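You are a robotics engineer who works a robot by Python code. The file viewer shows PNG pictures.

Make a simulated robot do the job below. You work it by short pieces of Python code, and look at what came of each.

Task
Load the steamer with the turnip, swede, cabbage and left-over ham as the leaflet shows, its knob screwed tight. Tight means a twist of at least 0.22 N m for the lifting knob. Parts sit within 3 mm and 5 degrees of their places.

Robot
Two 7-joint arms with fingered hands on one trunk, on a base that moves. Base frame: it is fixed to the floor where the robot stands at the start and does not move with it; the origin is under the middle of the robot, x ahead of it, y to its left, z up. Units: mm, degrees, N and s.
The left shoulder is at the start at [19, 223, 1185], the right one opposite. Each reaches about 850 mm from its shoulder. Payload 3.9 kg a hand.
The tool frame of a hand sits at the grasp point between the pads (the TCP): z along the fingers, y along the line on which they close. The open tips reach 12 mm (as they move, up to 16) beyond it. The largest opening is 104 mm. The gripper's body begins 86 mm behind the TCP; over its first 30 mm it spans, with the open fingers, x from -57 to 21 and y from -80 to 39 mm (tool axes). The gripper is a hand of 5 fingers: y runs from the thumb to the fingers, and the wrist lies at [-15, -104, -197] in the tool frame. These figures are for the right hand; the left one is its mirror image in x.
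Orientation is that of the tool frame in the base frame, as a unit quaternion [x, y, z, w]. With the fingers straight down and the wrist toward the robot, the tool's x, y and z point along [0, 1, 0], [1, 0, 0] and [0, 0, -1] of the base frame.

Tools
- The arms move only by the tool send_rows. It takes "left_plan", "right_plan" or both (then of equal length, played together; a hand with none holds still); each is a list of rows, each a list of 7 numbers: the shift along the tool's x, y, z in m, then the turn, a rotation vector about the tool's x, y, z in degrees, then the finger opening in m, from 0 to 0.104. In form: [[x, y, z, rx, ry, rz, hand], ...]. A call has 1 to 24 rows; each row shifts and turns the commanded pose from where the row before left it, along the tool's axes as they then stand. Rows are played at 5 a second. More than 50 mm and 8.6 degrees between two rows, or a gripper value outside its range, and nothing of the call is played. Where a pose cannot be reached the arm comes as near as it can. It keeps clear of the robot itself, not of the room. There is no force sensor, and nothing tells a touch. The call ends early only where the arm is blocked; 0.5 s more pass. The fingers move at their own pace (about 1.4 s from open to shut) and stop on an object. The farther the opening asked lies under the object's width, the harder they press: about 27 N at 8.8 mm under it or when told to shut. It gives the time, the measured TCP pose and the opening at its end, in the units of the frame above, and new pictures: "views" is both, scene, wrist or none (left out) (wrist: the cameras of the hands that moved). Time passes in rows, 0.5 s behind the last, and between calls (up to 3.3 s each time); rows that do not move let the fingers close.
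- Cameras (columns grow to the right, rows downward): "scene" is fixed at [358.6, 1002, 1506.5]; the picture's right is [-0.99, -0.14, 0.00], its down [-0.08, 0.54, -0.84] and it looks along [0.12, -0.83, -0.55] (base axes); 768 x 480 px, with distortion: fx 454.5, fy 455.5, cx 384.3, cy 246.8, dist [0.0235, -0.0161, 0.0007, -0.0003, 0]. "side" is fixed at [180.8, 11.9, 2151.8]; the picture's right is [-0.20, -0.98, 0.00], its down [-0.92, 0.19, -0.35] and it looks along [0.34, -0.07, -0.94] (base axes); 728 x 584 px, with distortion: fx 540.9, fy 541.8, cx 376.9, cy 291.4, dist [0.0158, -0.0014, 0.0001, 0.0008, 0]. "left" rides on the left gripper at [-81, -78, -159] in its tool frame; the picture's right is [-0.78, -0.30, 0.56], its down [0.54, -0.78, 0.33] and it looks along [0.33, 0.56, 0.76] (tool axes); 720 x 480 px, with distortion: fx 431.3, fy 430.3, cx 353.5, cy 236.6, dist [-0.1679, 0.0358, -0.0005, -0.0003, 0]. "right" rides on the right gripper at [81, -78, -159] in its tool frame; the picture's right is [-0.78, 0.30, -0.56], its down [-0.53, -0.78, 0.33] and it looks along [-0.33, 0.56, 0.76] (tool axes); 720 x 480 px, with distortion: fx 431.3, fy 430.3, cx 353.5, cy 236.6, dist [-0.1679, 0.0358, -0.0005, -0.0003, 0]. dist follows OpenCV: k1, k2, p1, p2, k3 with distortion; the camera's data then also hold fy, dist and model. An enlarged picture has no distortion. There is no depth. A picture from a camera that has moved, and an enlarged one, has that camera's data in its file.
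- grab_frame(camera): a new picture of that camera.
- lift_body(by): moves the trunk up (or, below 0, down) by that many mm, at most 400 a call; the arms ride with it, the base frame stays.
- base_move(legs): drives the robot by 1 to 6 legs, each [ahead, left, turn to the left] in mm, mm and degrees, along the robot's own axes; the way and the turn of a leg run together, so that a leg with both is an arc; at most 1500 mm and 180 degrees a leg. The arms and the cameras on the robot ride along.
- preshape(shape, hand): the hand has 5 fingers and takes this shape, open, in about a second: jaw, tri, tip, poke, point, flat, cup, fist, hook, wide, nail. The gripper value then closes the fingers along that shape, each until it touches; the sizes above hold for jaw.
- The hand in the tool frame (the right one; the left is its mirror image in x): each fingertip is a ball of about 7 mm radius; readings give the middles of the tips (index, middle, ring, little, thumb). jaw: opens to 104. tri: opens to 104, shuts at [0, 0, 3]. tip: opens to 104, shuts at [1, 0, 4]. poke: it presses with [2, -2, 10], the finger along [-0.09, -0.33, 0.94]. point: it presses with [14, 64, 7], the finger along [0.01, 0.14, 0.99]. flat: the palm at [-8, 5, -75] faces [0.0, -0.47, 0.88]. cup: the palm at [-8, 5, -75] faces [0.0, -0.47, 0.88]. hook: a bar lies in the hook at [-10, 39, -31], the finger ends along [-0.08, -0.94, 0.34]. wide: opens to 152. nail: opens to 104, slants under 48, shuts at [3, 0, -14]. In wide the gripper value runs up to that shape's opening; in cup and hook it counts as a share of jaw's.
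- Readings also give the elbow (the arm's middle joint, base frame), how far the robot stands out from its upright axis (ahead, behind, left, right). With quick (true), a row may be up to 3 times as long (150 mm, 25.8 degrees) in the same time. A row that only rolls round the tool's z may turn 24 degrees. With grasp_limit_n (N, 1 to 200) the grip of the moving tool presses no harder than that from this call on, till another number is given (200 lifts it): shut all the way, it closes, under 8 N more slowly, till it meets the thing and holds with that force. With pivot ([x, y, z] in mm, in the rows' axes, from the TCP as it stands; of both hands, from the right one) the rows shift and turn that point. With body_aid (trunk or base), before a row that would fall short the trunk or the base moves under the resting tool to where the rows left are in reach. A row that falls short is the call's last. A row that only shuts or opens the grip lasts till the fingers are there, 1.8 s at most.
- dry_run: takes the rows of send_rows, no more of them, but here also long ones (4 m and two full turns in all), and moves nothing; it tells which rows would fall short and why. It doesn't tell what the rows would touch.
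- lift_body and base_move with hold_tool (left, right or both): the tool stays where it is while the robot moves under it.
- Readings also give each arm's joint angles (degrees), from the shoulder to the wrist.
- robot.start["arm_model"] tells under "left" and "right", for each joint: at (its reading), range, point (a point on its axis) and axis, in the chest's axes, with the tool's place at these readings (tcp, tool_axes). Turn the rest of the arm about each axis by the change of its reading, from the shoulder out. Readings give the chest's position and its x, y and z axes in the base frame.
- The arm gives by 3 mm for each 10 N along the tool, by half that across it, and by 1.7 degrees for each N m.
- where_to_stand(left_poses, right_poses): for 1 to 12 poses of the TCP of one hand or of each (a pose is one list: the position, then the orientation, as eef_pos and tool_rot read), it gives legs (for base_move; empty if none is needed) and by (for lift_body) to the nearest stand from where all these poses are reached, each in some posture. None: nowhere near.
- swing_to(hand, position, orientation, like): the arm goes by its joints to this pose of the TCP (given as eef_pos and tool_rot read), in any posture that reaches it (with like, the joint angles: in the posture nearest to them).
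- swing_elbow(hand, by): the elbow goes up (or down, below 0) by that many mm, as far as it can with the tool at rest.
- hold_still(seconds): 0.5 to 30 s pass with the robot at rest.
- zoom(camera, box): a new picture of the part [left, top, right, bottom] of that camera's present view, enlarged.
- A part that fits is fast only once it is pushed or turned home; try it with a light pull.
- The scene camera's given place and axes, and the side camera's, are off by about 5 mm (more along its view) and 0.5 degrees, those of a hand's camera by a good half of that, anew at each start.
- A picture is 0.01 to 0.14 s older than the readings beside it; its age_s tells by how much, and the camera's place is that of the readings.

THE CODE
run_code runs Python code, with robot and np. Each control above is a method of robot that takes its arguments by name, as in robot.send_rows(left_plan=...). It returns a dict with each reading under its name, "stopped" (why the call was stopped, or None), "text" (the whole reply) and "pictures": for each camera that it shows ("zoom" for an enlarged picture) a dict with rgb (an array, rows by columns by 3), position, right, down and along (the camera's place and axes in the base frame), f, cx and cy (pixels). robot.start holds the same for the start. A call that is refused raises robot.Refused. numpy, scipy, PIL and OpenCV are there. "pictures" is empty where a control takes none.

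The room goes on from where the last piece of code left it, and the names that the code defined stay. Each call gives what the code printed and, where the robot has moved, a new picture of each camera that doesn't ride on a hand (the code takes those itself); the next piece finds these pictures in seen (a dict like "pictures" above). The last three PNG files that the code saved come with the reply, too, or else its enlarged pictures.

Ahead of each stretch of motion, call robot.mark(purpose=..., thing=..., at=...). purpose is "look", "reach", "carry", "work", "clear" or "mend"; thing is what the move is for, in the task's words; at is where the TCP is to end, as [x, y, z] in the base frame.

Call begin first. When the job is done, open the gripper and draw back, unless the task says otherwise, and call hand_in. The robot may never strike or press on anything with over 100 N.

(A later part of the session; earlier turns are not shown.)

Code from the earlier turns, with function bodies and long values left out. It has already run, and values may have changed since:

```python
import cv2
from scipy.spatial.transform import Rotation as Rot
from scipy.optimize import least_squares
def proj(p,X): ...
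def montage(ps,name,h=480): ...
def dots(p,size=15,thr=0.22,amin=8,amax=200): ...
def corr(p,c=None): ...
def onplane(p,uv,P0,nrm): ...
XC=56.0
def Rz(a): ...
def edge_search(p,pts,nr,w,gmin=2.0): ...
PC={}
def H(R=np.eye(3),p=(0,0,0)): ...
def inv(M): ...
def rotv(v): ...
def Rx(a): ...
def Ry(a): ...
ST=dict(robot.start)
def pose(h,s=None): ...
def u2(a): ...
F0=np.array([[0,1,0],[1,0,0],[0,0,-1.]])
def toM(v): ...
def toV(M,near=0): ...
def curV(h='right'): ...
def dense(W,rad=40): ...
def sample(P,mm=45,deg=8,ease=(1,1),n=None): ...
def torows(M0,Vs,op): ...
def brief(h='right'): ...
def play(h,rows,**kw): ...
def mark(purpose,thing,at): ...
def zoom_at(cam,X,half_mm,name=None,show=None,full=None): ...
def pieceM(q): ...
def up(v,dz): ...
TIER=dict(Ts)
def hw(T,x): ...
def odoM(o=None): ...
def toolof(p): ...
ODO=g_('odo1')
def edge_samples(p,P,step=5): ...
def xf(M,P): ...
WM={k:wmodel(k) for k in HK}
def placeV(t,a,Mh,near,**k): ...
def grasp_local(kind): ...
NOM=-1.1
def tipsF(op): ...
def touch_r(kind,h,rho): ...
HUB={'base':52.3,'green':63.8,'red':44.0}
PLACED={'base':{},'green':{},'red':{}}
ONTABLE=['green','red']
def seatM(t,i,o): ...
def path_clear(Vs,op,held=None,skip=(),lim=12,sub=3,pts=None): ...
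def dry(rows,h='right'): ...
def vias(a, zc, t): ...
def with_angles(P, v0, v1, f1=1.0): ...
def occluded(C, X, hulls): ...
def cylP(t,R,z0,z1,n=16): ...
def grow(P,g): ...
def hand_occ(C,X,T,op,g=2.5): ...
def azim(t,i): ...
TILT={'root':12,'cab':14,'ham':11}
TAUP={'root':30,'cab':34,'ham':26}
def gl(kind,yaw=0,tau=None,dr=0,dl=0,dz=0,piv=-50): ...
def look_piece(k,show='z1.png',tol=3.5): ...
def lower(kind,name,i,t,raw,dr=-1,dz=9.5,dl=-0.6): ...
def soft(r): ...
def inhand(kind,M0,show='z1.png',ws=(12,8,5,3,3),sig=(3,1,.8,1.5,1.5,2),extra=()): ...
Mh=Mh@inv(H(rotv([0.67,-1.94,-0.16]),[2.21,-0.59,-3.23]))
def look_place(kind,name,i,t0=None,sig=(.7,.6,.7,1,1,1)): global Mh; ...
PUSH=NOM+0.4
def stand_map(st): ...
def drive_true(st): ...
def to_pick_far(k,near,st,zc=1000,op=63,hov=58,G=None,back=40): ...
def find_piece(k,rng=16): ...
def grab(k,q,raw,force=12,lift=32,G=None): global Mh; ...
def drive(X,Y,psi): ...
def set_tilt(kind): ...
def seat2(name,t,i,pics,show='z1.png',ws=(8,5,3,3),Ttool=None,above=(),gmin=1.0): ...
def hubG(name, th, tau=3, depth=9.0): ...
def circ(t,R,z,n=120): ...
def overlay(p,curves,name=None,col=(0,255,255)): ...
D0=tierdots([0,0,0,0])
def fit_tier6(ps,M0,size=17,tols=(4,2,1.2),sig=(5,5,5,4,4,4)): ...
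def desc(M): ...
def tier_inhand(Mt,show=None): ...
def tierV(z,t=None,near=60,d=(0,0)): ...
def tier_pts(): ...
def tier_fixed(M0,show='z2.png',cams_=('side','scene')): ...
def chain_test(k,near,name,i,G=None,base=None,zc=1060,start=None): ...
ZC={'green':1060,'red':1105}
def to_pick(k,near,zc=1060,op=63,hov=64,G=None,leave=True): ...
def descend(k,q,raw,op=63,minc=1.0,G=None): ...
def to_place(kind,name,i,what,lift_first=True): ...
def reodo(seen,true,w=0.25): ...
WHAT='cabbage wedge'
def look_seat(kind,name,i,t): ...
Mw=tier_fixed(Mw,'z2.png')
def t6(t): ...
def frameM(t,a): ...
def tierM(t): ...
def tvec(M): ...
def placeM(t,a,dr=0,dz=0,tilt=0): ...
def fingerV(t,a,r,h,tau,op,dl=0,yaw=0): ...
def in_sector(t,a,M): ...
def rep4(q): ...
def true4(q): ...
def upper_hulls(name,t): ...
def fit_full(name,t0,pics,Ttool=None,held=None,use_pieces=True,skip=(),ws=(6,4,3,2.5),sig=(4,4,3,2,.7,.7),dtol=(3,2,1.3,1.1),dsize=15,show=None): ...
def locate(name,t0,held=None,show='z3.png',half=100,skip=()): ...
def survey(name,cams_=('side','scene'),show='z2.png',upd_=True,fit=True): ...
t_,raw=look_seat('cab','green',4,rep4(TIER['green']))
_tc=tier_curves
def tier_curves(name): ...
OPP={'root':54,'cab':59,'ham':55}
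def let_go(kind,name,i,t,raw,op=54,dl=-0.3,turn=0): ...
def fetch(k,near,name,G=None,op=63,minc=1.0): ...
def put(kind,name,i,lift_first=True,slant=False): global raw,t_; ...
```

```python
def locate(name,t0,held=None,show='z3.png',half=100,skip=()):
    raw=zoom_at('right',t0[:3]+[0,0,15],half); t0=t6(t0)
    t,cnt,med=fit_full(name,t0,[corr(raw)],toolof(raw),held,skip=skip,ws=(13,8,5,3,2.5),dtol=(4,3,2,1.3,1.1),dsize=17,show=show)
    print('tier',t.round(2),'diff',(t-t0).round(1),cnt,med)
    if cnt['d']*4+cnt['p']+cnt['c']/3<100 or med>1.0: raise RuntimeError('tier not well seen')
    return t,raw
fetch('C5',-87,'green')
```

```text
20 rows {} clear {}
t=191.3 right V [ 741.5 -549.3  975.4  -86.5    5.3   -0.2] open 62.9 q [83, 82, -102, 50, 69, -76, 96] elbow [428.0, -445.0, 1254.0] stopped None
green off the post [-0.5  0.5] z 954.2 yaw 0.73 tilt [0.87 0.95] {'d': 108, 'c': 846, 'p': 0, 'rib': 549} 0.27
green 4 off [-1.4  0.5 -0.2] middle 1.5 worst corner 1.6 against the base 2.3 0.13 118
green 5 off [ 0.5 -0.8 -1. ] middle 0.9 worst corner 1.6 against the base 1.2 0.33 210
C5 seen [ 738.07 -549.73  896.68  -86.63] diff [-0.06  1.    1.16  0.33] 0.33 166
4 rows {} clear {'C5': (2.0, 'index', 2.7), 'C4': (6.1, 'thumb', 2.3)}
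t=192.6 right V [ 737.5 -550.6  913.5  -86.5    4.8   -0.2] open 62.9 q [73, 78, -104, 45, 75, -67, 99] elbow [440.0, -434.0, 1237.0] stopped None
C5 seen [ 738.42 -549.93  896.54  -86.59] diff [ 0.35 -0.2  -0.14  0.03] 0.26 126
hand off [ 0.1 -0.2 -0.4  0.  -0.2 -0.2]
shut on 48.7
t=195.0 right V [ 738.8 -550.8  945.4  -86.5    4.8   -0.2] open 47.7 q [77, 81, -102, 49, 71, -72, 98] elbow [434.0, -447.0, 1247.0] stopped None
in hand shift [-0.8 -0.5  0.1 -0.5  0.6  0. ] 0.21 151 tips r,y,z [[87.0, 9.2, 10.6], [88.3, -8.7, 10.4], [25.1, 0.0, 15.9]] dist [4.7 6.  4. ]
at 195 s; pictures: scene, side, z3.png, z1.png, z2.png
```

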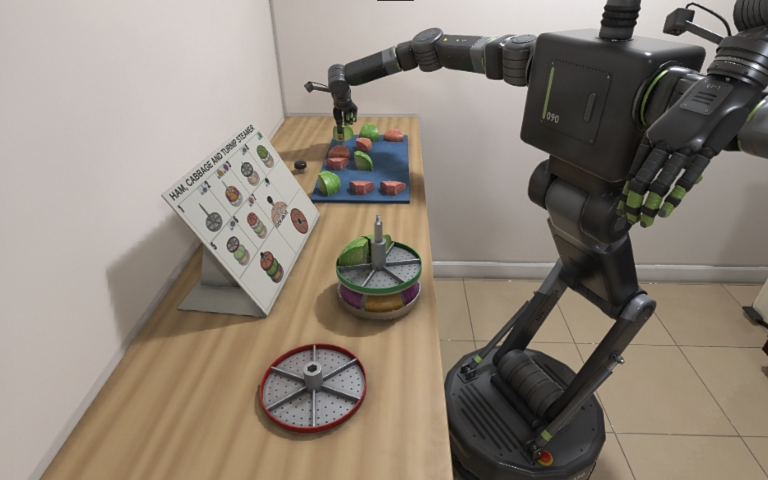

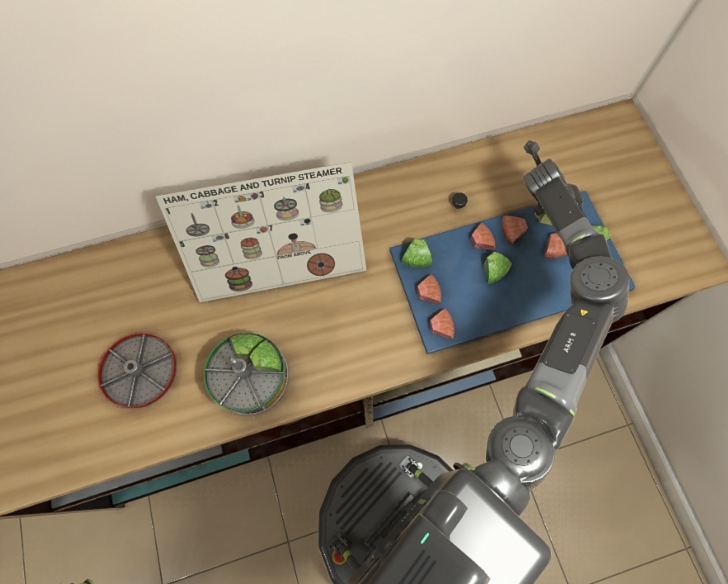

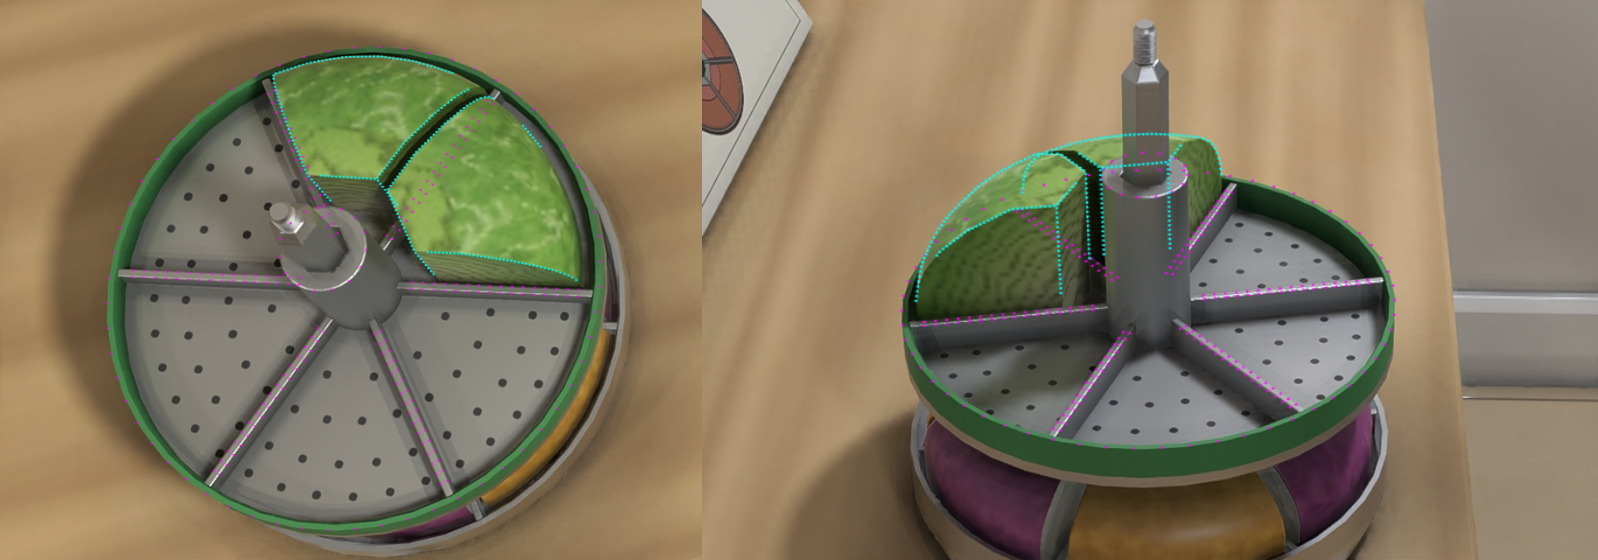

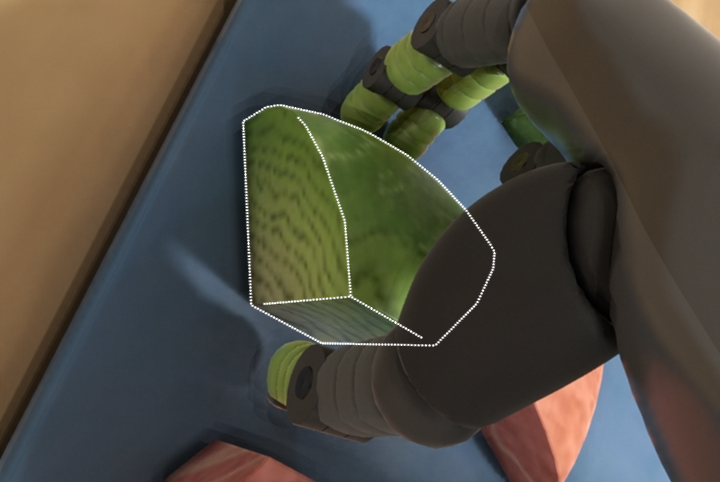

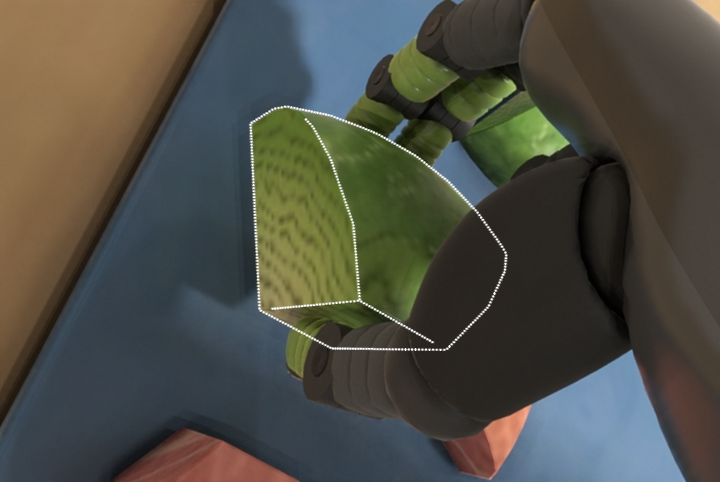

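```python
put('cab','green',0)
```

```text
tilt 14.7
22 rows {} clear {'green5': (11.5, 'held', 21.0)}
t=200.7 right V [ 533.   293.  1021.3   46.5   19.1    1.3] open 47.3 q [87, 6, -90, 54, 78, -73, 39] elbow [468.0, -43.0, 1256.0] stopped None
in hand shift [-0.1 -0.3 -0.2  0.4  0.7  0.5] 0.45 146 tips r,y,z [[86.8, 9.2, 12.1], [88.2, -8.6, 11.1], [24.4, -0.4, 16.0]] dist [4.5 5.8 4.6]
tier [481.85 244.56 954.28  16.36   0.94   1.06] diff [-1.1  0.8  0.   0.   0.1  0.1] {'d': 46, 'c': 264, 'p': 95, 'rib': 204} 0.36
wedge in sector [ 9.4 -3.2 43.9  0.1 15.5  0.1]
tilt 15.5
{'hub': (4.2, 'thumb'), 'post': (11.1, 'thumb'), 'rim': (0.5, 'middle')}
t=201.7 right V [525.6 287.6 987.2  46.5  19.3   1.4] open 47.6 q [84, 7, -91, 57, 75, -71, 42] elbow [471.0, -50.0, 1235.0] stopped None
in hand shift [ 0.   0.2 -0.2  0.1  0.2 -0.6] 0.33 134 tips r,y,z [[86.6, 9.3, 12.4], [88.2, -8.5, 11.4], [24.5, 0.5, 16.9]] dist [4.3 5.8 4.6]
tier [481.4  242.84 954.37  16.45   0.82   1.05] diff [-0.4 -1.7  0.1  0.1 -0.1 -0. ] {'d': 40, 'c': 230, 'p': 71, 'rib': 174} 0.4
wedge in sector [-0.8 -1.1  9.8 -0.5 15.8  0.1]
t=204.5 right V [520.6 284.9 999.2  47.4  34.3   2.1] open 58.7 q [85, -9, -87, 22, 85, -84, 20] elbow [414.0, 19.0, 1240.0] stopped None
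tier [481.65 243.89 953.79  16.46   0.14   1.31] diff [ 0.2  1.1 -0.6  0.  -0.7  0.3] {'d': 46, 'c': 273, 'p': 68, 'rib': 199} 0.42
seated off [-0.3  1.   0.7] 0.36 93 tips [[85.5, 8.5, 22.5], [86.3, -9.4, 22.2], [25.8, 0.3, 64.5]]
at 205 s; pictures: scene, side, z2.png, z3.png, z1.png
```

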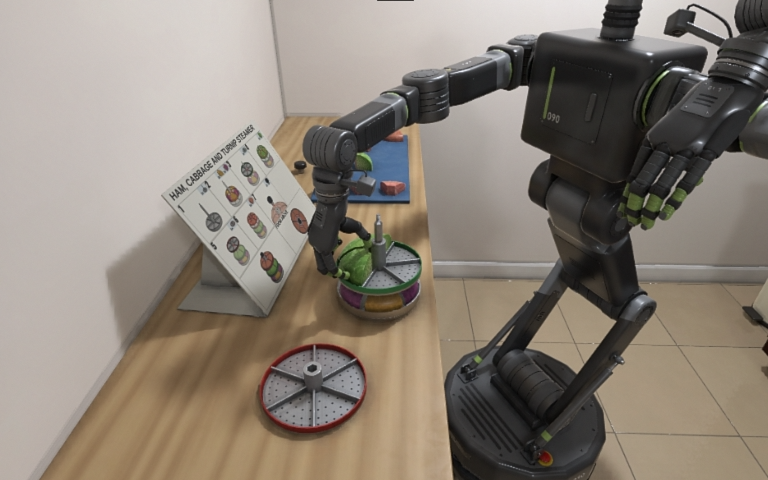

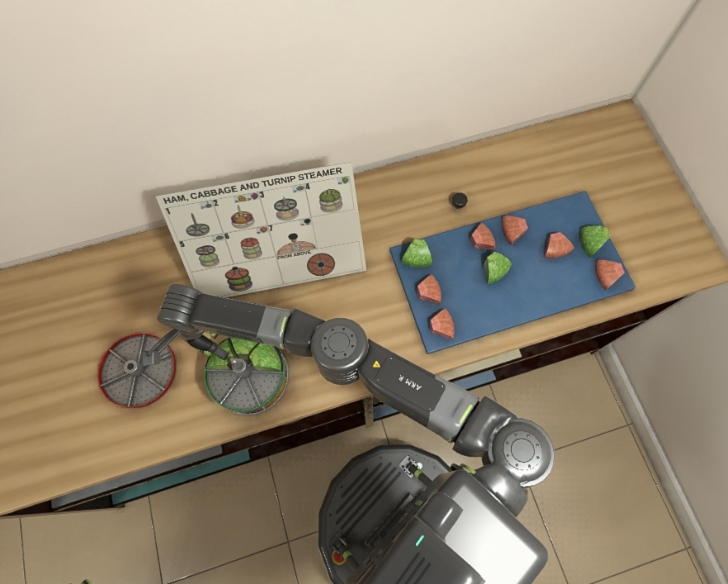

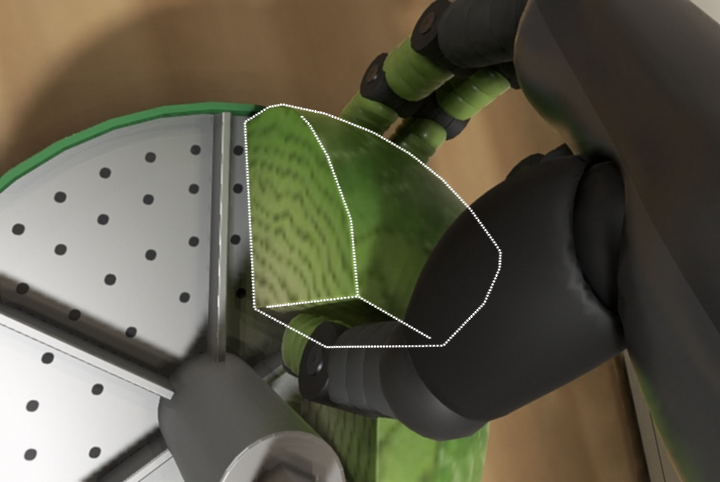

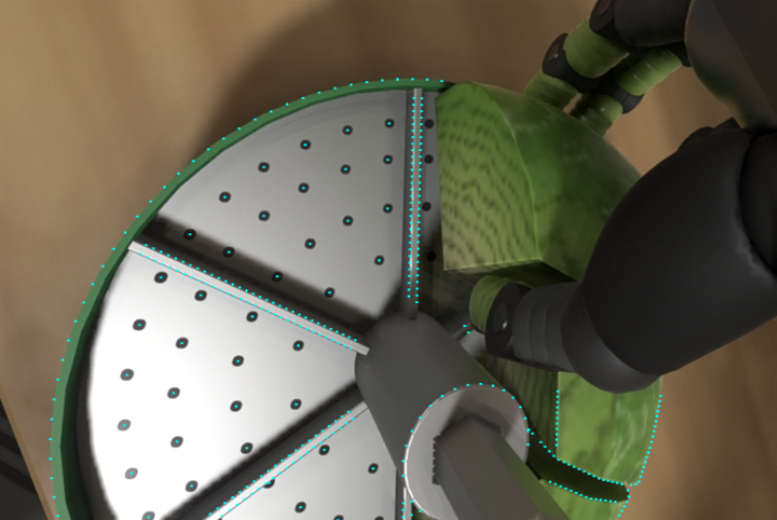

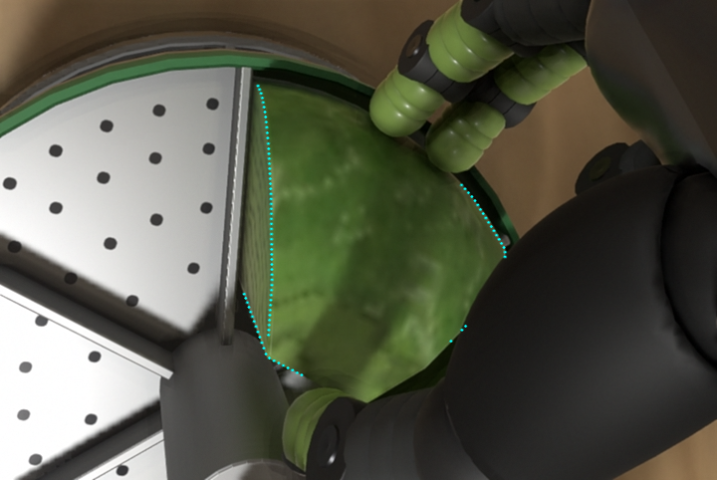

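```python
fetch('C1',163,'green')
```

```text
18 rows {} clear {}
right hand would fall short: row 2 (row 2: joint 4 at its end (1 is at the shoulder); short by 41.0 mm and 3.0 degrees; another posture of the arm reaches the last pose; with body_aid the robot looks for a place from which the rows are in reach)
right fingertips at the last pose, as now bent (base frame): [[668.0, -200.0, 973.0], [673.0, -183.0, 973.0], [713.0, -179.0, 1038.0], [717.0, -169.0, 1044.0], [741.0, -214.0, 981.0]]
Traceback (most recent call last):
  File "code102", line 1, in <module>
    fetch('C1',163,'green')
    ~~~~~^^^^^^^^^^^^^^^^^^
  File "code98", line 22, in fetch
    to_pick(k,near,zc=ZC[name],op=op,G=G); survey(name,show='z3.png')
    ~~~~~~~^^^^^^^^^^^^^^^^^^^^^^^^^^^^^^
  File "code92", line 9, in to_pick
    return safe_go(W,op,([5,25] if leave else [30])+[50]*(len(P)-2)+[30],minc=1.5,ease=(1,2))
  File "code66", line 11, in safe_go
    if not force and (not ok or any(c[0]<minc for c in cl.values())): print(txt); raise RuntimeError('path refused')
                                                                                  ^^^^^^^^^^^^^^^^^^^^^^^^^^^^^^^^^^
RuntimeError: path refused
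at 205 s; pictures: scene, side
```

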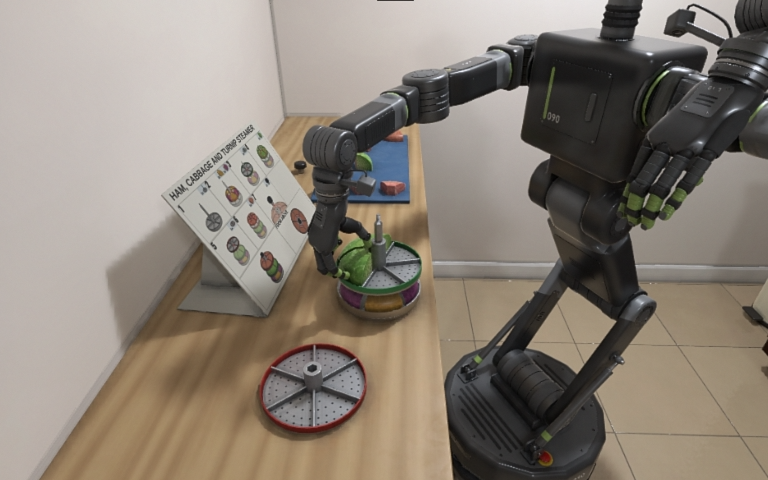

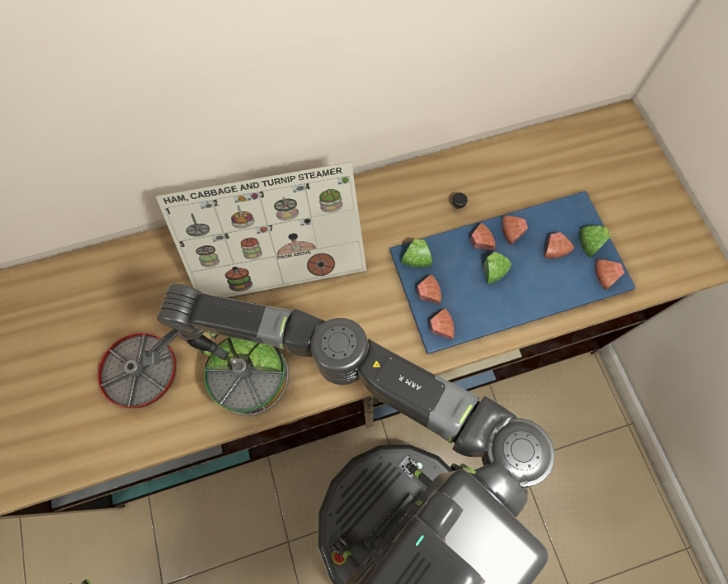

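```python
print(curV())
```

```text
[520.6  284.9  999.2   47.39  34.26   2.07]
at 205 s; pictures: none, as the robot has not moved
```

```python
def way_out(k,near,zc,G=None,hov=64,dt=(3,16),out=(3,12),op=63):
    d=PC[k]; Gm=grasp_local(d['kind']) if G is None else G; g=toV(pieceM(rep4(d['q']))@Gm,near)
    c=curV(); t=rep4(TIER['base']); dd=c[:2]-t[:2]; a=np.degrees(np.arctan2(dd[1],dd[0]))
    w0=c+np.r_[out[0]*u2(a)+[0,0,10],0,-dt[0],0]; w1=np.r_[c[:2]+out[1]*u2(a)[:2],zc,c[3],c[4]-dt[1],c[5]]
    P=[w1[:3]]+vias(a,zc,t)[::-1]+[np.r_[g[:2],g[2]+hov+28]]
    W=[w0,w1]+with_angles(P,w1,g)[1:]+[up(g,hov)]
    return W,[5,25]+[50]*(len(P)-2)+[30],g
def test_way(W,rad,op,held=None,skip=(),ease=(1,2),mm=48,deg=8.4,pts=None):
    T0=pose('right'); v0=toV(T0,curV()[3]); Pd=dense([v0]+list(W),rad); Vs=sample(Pd,mm,deg,ease); rows=torows(T0,Vs,op)
    cl=path_clear(Vs,48.5 if held else op,held,skip,pts=pts); ok,txt=dry(rows); print(len(rows),cl,ok,txt[:260] if not ok else '')
for dt in [(2,10),(3,16),(3,22)]:
    for out in [(3,6),(3,14)]:
        W,rad,g=way_out('C1',163,ZC['green'],dt=dt,out=out); print(dt,out); test_way(W,rad,63)
print(ZC)
```

```text
(2, 10) (3, 6)
17 {'post': (7.2, 'nail', 0.0)} True 
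(2, 10) (3, 14)
17 {'post': (9.1, 'nail', 0.0)} True 
(3, 16) (3, 6)
18 {'post': (6.4, 'nail', 0.7), 'hub_green': (8.1, 'thumb', 0.0), 'green0': (8.3, 'middle', 0.0)} True 
(3, 16) (3, 14)
18 {'post': (7.3, 'nail', 0.0), 'hub_green': (8.4, 'thumb', 0.0), 'green0': (8.9, 'middle', 0.0)} True 
(3, 22) (3, 6)
18 {'post': (5.6, 'nail', 1.3), 'hub_green': (7.1, 'thumb', 0.0), 'green0': (7.9, 'middle', 0.0)} True 
(3, 22) (3, 14)
18 {'post': (7.1, 'nail', 0.0), 'hub_green': (7.4, 'thumb', 0.0), 'green0': (8.4, 'middle', 0.0)} True 
{'green': 1060, 'red': 1105}
at 205 s; pictures: scene, side
```

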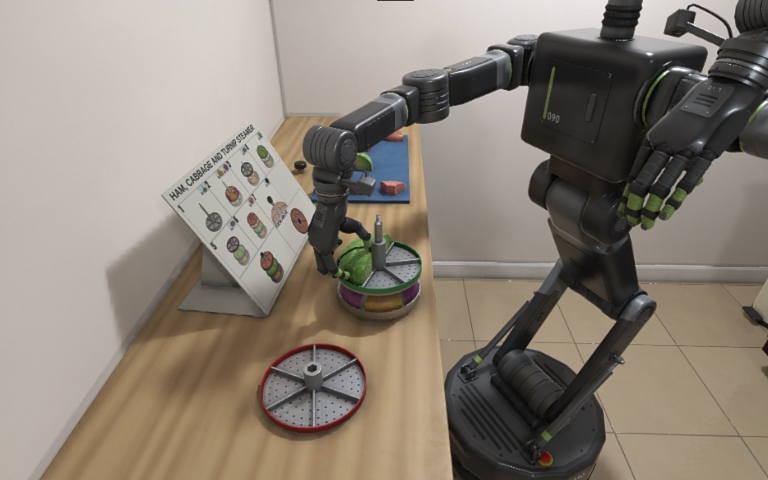

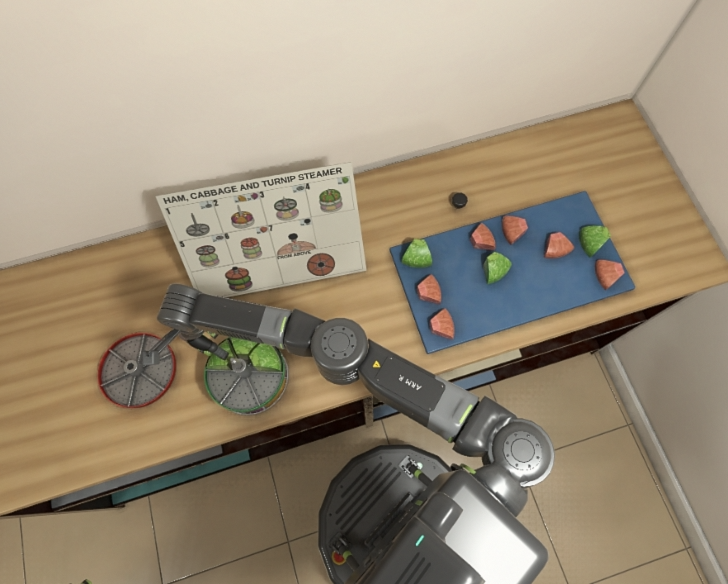

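```python
def leave_way(zc):
    c=curV(); t=rep4(TIER['base']); d=c[:2]-t[:2]; a=np.degrees(np.arctan2(d[1],d[0]))
    if -30<a<=80 and c[4]>20:
        w0=c+np.r_[3*u2(a)+[0,0,10],0,-2,0]; w1=np.r_[c[:2]+14*u2(a)[:2],zc,c[3],c[4]-13,c[5]]
    else:
        w0=c+np.r_[5*u2(a)+[0,0,8],0,0,0]; w1=np.r_[c[:2]+18*u2(a)[:2],zc,c[3:]]
    return [w0,w1],[w1[:3]]+vias(a,zc,t)[::-1]
fetch('C1',163,'green')
```

```text
18 rows {} clear {'post': (8.4, 'nail', 0.0)}
t=209.3 right V [ 703.8 -202.4  980.   162.7    5.4    0.4] open 62.2 q [75, 53, -76, 41, 103, -109, -138] elbow [503.0, -310.0, 1218.0] stopped None
green off the post [-0.6  0.3] z 954.2 yaw 0.83 tilt [0.24 1.1 ] {'d': 81, 'c': 772, 'p': 0, 'rib': 476} 0.27
green 0 off [-0.3  1.   0.8] middle 1.0 worst corner 1.5 against the base 2.2 0.34 187
green 4 off [-1.6  0.5 -0.2] middle 1.7 worst corner 1.8 against the base 2.3 0.13 133
green 5 off [ 0.5 -0.8 -1. ] middle 0.9 worst corner 1.6 against the base 1.1 0.33 200
C1 seen [ 703.63 -204.68  895.84  163.05] diff [ 0.45 -0.97  0.32  0.26] 0.32 180
4 rows {} clear {'C1': (2.3, 'index', 3.0)}
t=210.6 right V [ 701.8 -205.5  915.2  163.4    4.7   -0.2] open 62.2 q [70, 49, -80, 33, 106, -103, -146] elbow [507.0, -288.0, 1193.0] stopped None
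C1 seen [ 703.64 -205.55  895.78  162.88] diff [ 0.02 -0.86 -0.07 -0.16] 0.34 117
hand off [-0.8 -0.5  0.4  0.3 -0.3 -0.1]
shut on 48.6
t=213.3 right V [ 701.7 -204.9  944.4  163.4    4.8   -0.1] open 48.6 q [73, 52, -79, 38, 105, -106, -142] elbow [504.0, -302.0, 1207.0] stopped None
in hand shift [ 0.8  0.7 -0.1 -0.1  0.7 -0.3] 0.34 163 tips r,y,z [[88.2, 9.4, 11.2], [88.8, -8.8, 11.2], [24.0, -0.2, 17.1]] dist [5.9 6.5 5. ]
at 213 s; pictures: scene, side, z3.png, z1.png, z2.png
```

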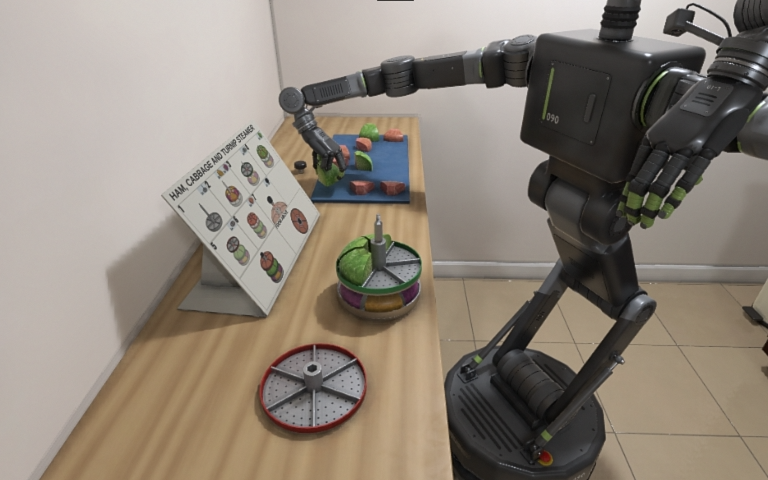

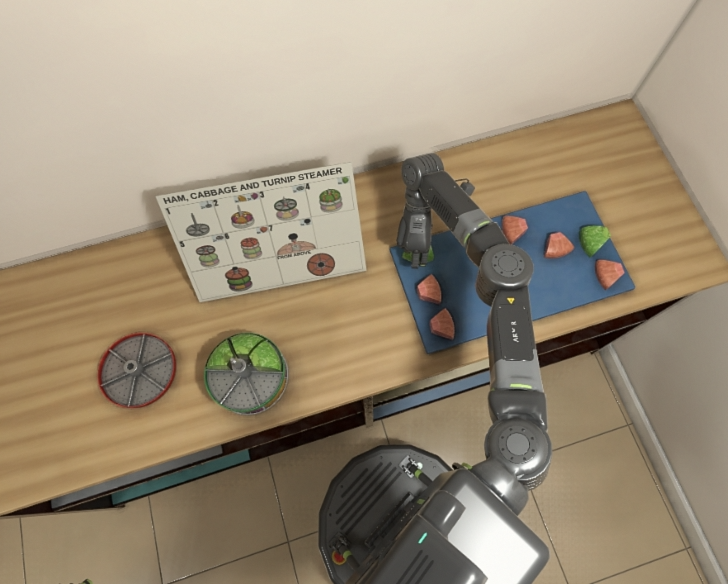

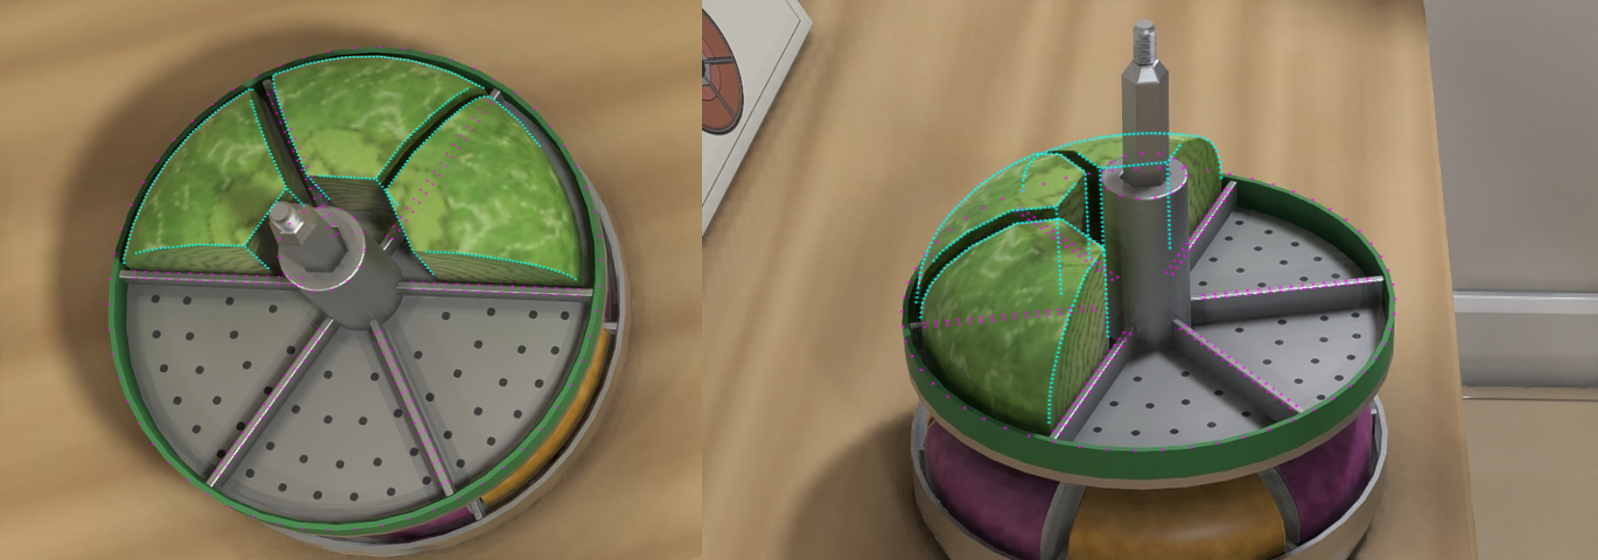

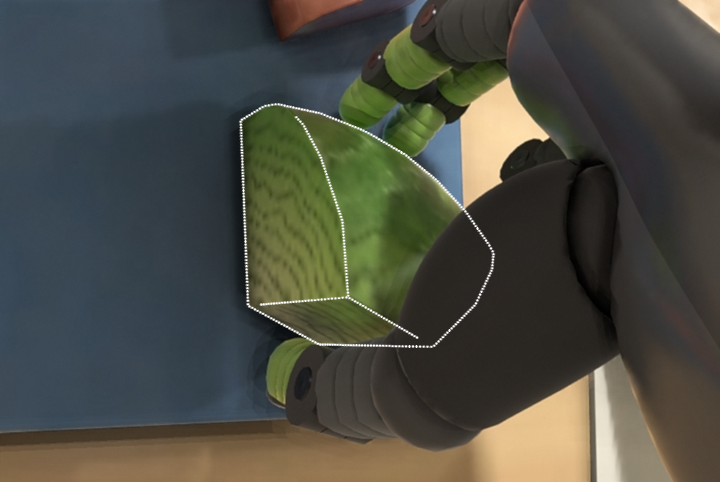

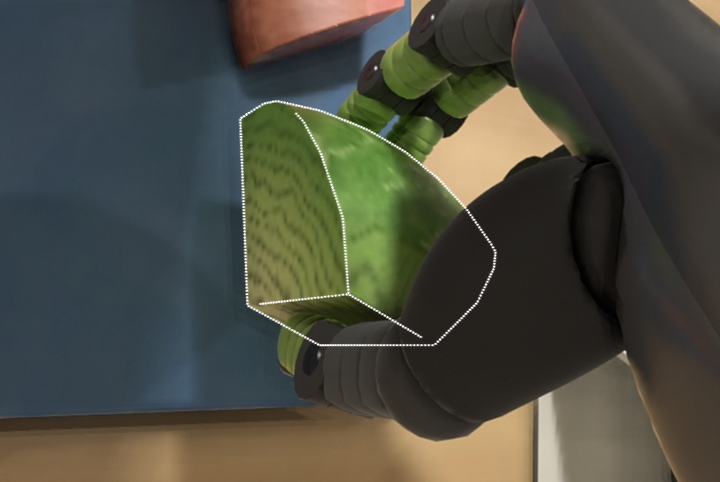

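```python
put('cab','green',2)
```

```text
tilt 14.9
16 rows {} clear {}
t=217.7 right V [ 421.6  259.1 1021.4  166.9   17.7    0.3] open 48.1 q [83, 5, -83, 64, 99, -87, -73] elbow [461.0, -40.0, 1231.0] stopped None
in hand shift [-0.  -0.8 -0.3 -0.6 -0.1  0.9] 0.37 144 tips r,y,z [[87.7, 9.4, 11.8], [87.6, -7.8, 11.7], [24.1, 0.9, 17.5]] dist [5.4 5.2 5. ]
tier [481.75 241.27 954.32  16.44   0.13   1.02] diff [-1.2 -2.   0.2 -0.  -0.1 -0.1] {'d': 23, 'c': 260, 'p': 211, 'rib': 193} 0.28
wedge in sector [ 1.7 -2.5 41.2  0.5 14.7 -0.5]
tilt 14.8
{'hub': (2.3, 'thumb'), 'post': (9.0, 'thumb'), 'rim': (3.0, 'middle')}
t=218.6 right V [421.4 256.9 991.4 166.6  18.    0.7] open 48.1 q [80, 4, -84, 63, 97, -85, -74] elbow [458.0, -41.0, 1214.0] stopped None
in hand shift [ 0.1 -0.  -0.2  0.1 -0.   0. ] 0.33 135 tips r,y,z [[87.6, 9.5, 12.0], [87.5, -7.7, 11.9], [24.0, 1.0, 17.7]] dist [5.3 5.1 5. ]
tier [482.39 242.42 953.56  16.43   0.13   0.94] diff [ 0.6  1.1 -0.8 -0.   0.  -0.1] {'d': 23, 'c': 236, 'p': 148, 'rib': 171} 0.24
wedge in sector [-1.6 -0.2 10.   0.2 14.9  0.1]
t=220.8 right V [ 422.8  256.2 1002.6  166.6   34.7   -0. ] open 58.9 q [86, 1, -92, 70, 89, -86, -63] elbow [452.0, -23.0, 1244.0] stopped None
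tier [482.44 242.29 954.72  16.42  -0.1   -0.23] diff [ 0.1 -0.1  1.2 -0.  -0.2 -1.2] {'d': 17, 'c': 204, 'p': 246, 'rib': 137} 0.35
seated off [0.4 0.5 0.3] 0.31 105 tips [[87.2, 9.0, 23.6], [86.5, -7.5, 24.0], [25.2, -0.0, 67.5]]
at 221 s; pictures: scene, side, z2.png, z3.png, z1.png
```

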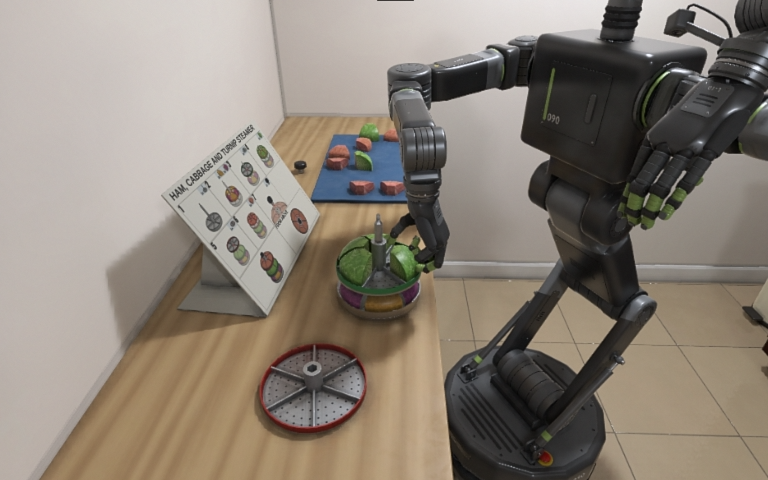

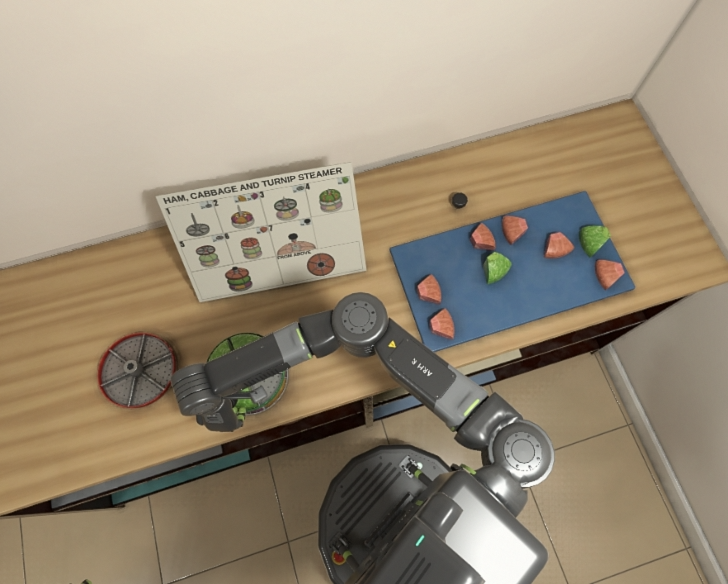

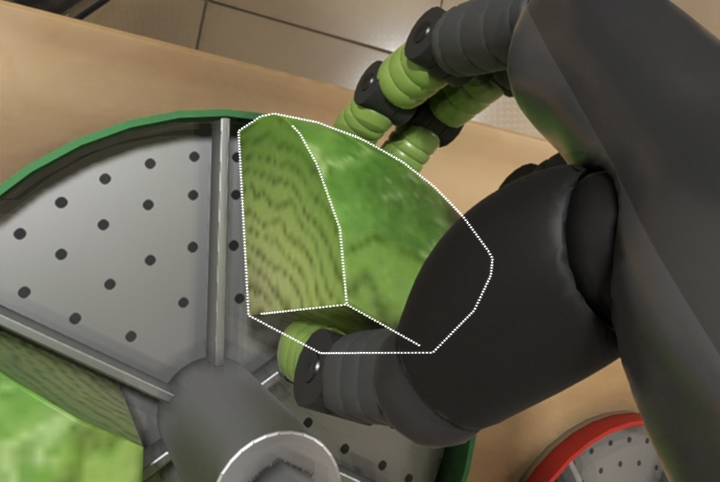

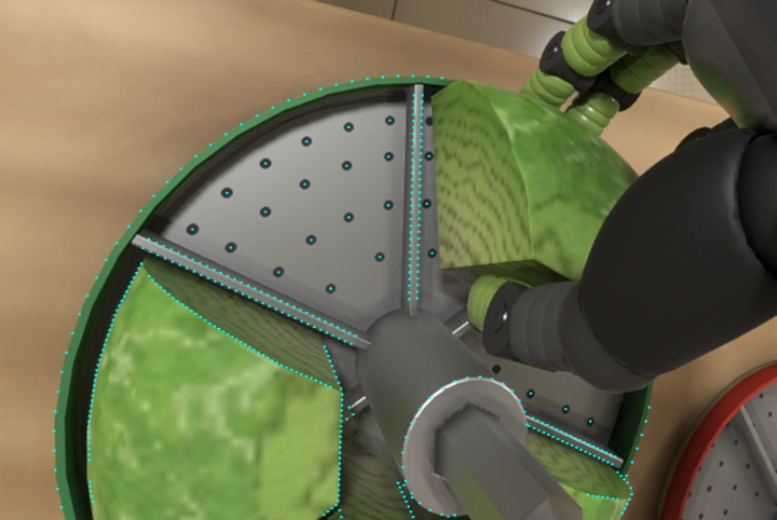

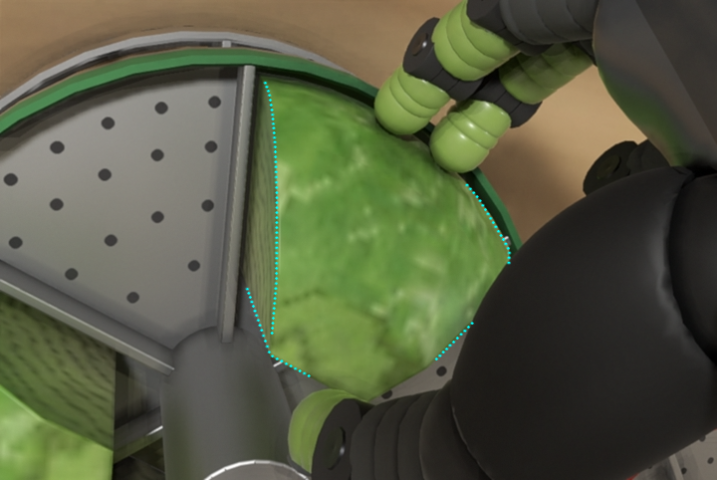

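```python
for yaw in (0,-4,-6,-8,-10):
    G=gl('cab',yaw,5,0,-yaw*.2)
    print(yaw,chain_test('B3',204+yaw,'green',3,G=G)[:260])
```

```text
0 right hand would fall short: row 3, 4, 5 (row 3: joint 6, 7 at its end (1 is at the shoulder); short by 20.0 mm and 2.0 degrees; another posture of the arm reaches the last pose; with body_aid the robot looks for a place from which the rows are in reach)

-4 right hand would fall short: row 3, 4, 5 (row 3: joint 6, 7 at its end (1 is at the shoulder); short by 7.0 mm and 1.0 degrees; another posture of the arm reaches the last pose; with body_aid the robot looks for a place from which the rows are in reach)

-6 right hand would fall short: row 4, 5 (row 4: joint 6, 7 at its end (1 is at the shoulder); short by 63.0 mm and 0.0 degrees; another posture of the arm reaches the last pose; with body_aid the robot looks for a place from which the rows are in reach)

-8 right hand would fall short: row 4 (row 4: joint 7 at its end (1 is at the shoulder); short by 13.0 mm and 0.0 degrees; another posture of the arm reaches the last pose; with body_aid the robot looks for a place from which the rows are in reach)

-10 every row is in reach

at 221 s; pictures: scene, side
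```

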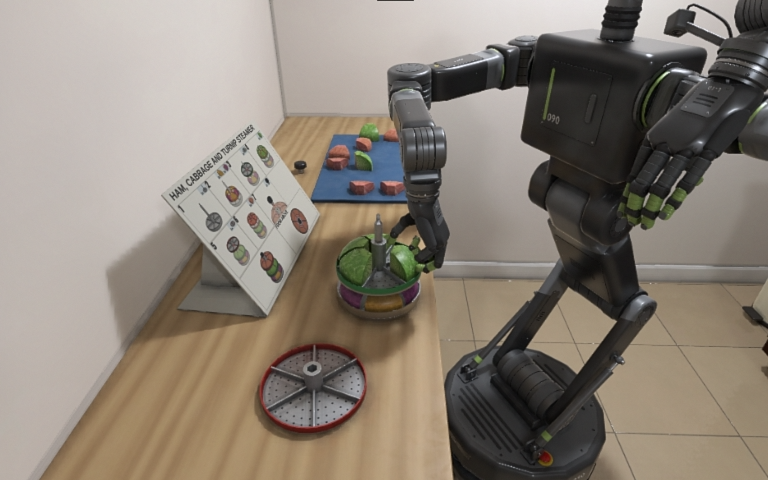

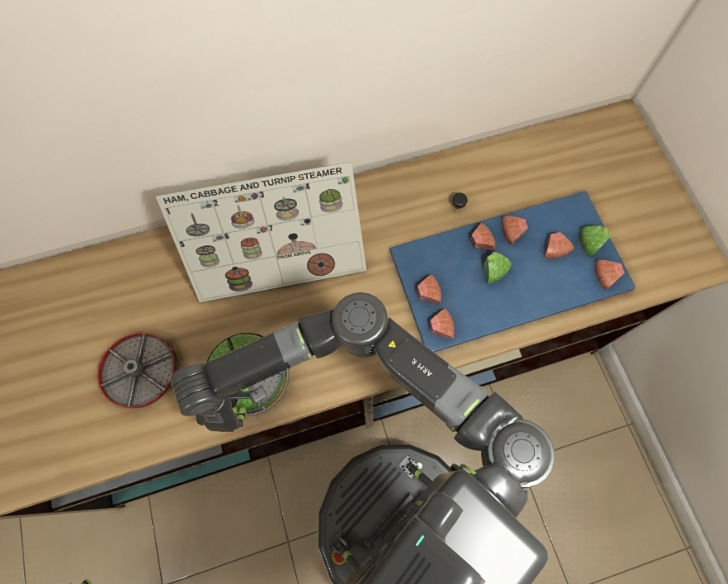

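```python
for st in [(100,-200,25),(100,-200,35),(95,-150,30),(100,-240,30),(110,-300,25),(110,-280,35)]:
    print(st,'B3',chain_test('B3',204,'green',3,base=st)[:120].strip()); print(st,'B6',chain_test('B6',93,'green',1,base=st)[:120].strip())
```

```text
(100, -200, 25) B3 right hand would fall short: row 1, 2, 8, 9, 10, 11, 12 (row 1: joint 2 at its end (1 is at the shoulder); short by 130.
(100, -200, 25) B6 right hand would fall short: row 1, 2, 8, 9, 10, 11, 12 (row 1: joint 2 at its end (1 is at the shoulder); short by 130.
(100, -200, 35) B3 right hand would fall short: row 1, 2, 8, 9, 10 (row 1: joint 2 at its end (1 is at the shoulder); short by 66.0 mm and
(100, -200, 35) B6 right hand would fall short: row 1, 2, 8, 9, 10, 11, 12 (row 1: joint 2 at its end (1 is at the shoulder); short by 66.0
(95, -150, 30) B3 right hand would fall short: row 1, 10 (row 1: joint 2 at its end (1 is at the shoulder); short by 44.0 mm and 1.0 degre
(95, -150, 30) B6 right hand would fall short: row 1, 8, 9, 10, 11, 12 (row 1: joint 2 at its end (1 is at the shoulder); short by 44.0 mm
(100, -240, 30) B3 right hand would fall short: row 1, 2, 8, 9, 10, 11, 12 (row 1: joint 2 at its end (1 is at the shoulder); short by 138.
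(100, -240, 30) B6 right hand would fall short: row 1, 2, 8, 9, 10, 11, 12 (row 1: joint 2 at its end (1 is at the shoulder); short by 138.
(110, -300, 25) B3 right hand would fall short: row 1, 2, 7, 8, 9, 10, 11, 12 (row 1: joint 2 at its end (1 is at the shoulder); short by 2
(110, -300, 25) B6 right hand would fall short: row 1, 2, 8, 9, 10, 11, 12 (row 1: joint 2 at its end (1 is at the shoulder); short by 234.
(110, -280, 35) B3 right hand would fall short: row 1, 2, 8, 9, 10, 11, 12 (row 1: joint 2 at its end (1 is at the shoulder); short by 148.
(110, -280, 35) B6 right hand would fall short: row 1, 2, 8, 9, 10, 11, 12 (row 1: joint 2 at its end (1 is at the shoulder); short by 148.
at 221 s; pictures: scene, side
```

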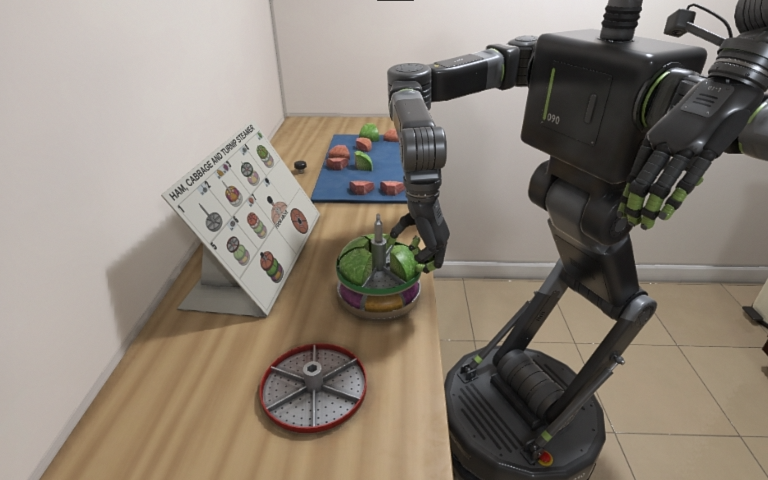

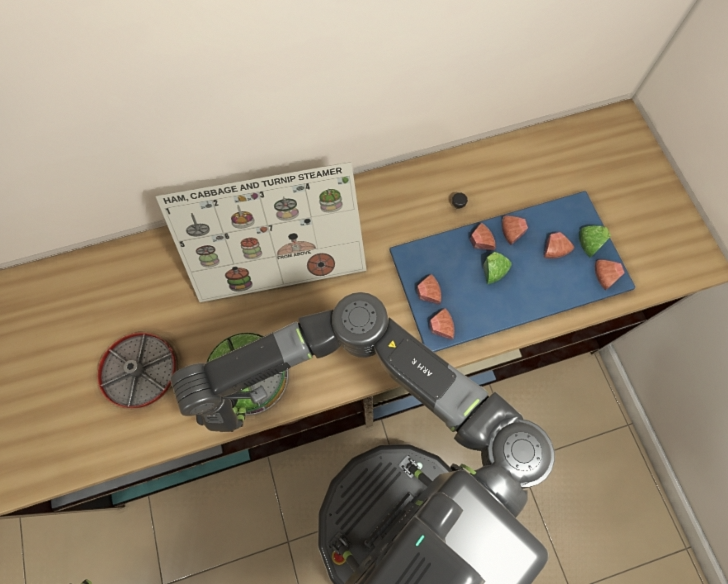

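```python
import re
def short_rows(txt):
    if txt.startswith('every'): return []
    m=re.search(r'fall short: row ([\d, ]+)',txt); return [int(x) for x in m.group(1).replace(' ','').strip(',').split(',')]
for st in [(85,-60,30),(85,-80,30),(90,-100,30),(90,-120,30),(85,-60,25),(85,-80,25),(90,-100,25),(85,-80,35),(90,-100,35),(90,-120,35),(95,-140,35),(90,-100,40),(95,-130,40),(95,-150,40),(85,-50,20),(85,-70,20)]:
    print(st,'B3',[r for r in short_rows(chain_test('B3',204,'green',3,base=st)) if r>2],'s1',[r for r in short_rows(chain_test('B3',204,'green',1,base=st)) if r>5])
```

```text
(85, -60, 30) B3 [4] s1 [11, 12]
(85, -80, 30) B3 [] s1 [11, 12]
(90, -100, 30) B3 [] s1 [8, 11, 12]
(90, -120, 30) B3 [] s1 [8, 9, 10, 11, 12]
(85, -60, 25) B3 [4, 5] s1 [11, 12]
(85, -80, 25) B3 [] s1 [8, 9, 10, 11, 12]
(90, -100, 25) B3 [] s1 [8, 9, 10, 11, 12]
(85, -80, 35) B3 [] s1 [11, 12]
(90, -100, 35) B3 [] s1 [11, 12]
(90, -120, 35) B3 [] s1 [11, 12]
(95, -140, 35) B3 [] s1 [8, 9, 10, 11, 12]
(90, -100, 40) B3 [] s1 [11, 12]
(95, -130, 40) B3 [] s1 [11, 12]
(95, -150, 40) B3 [] s1 [8, 9, 10, 11, 12]
(85, -50, 20) B3 [3, 4, 5] s1 [8, 9, 10, 11, 12]
(85, -70, 20) B3 [4, 5] s1 [8, 9, 10, 11, 12]
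at 221 s; pictures: scene, side
```

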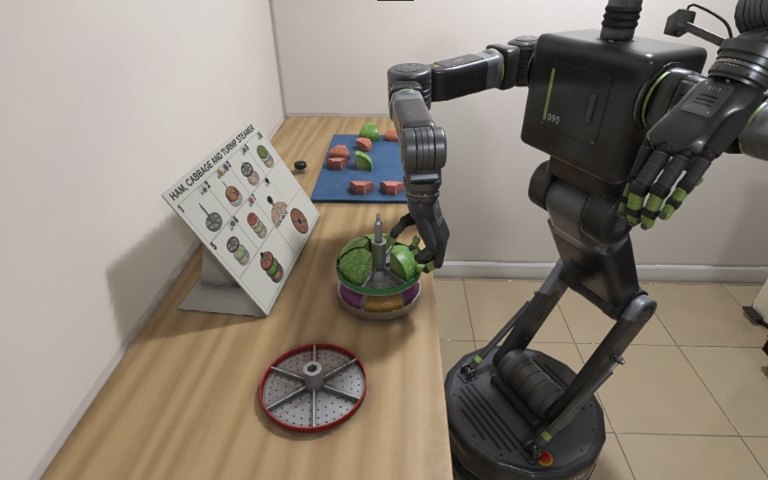

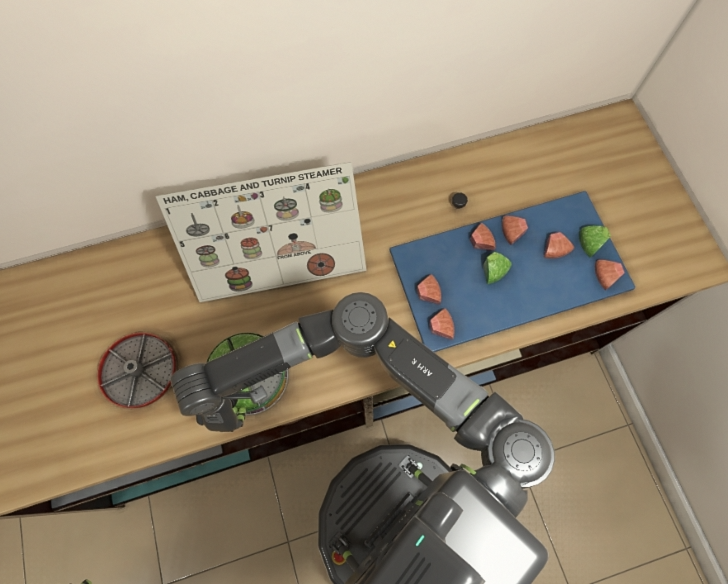

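```python
for st in [(85,-50,35),(85,-60,35),(85,-70,38),(85,-50,40),(85,-60,40),(85,-75,42),(85,-40,45),(85,-60,45),(85,-80,45),(88,-100,45),(85,-60,50),(85,-80,50),(88,-100,50)]:
    print(st,'B3',[r for r in short_rows(chain_test('B3',204,'green',3,base=st)) if r>2],'s1',[r for r in short_rows(chain_test('B3',204,'green',1,base=st)) if r>5])
```

```text
(85, -50, 35) B3 [4] s1 []
(85, -60, 35) B3 [] s1 []
(85, -70, 38) B3 [] s1 []
(85, -50, 40) B3 [4] s1 []
(85, -60, 40) B3 [] s1 []
(85, -75, 42) B3 [] s1 []
(85, -40, 45) B3 [3, 4, 5] s1 []
(85, -60, 45) B3 [5] s1 []
(85, -80, 45) B3 [] s1 []
(88, -100, 45) B3 [] s1 []
(85, -60, 50) B3 [4, 5] s1 []
(85, -80, 50) B3 [] s1 []
(88, -100, 50) B3 [] s1 []
at 221 s; pictures: scene, side
```

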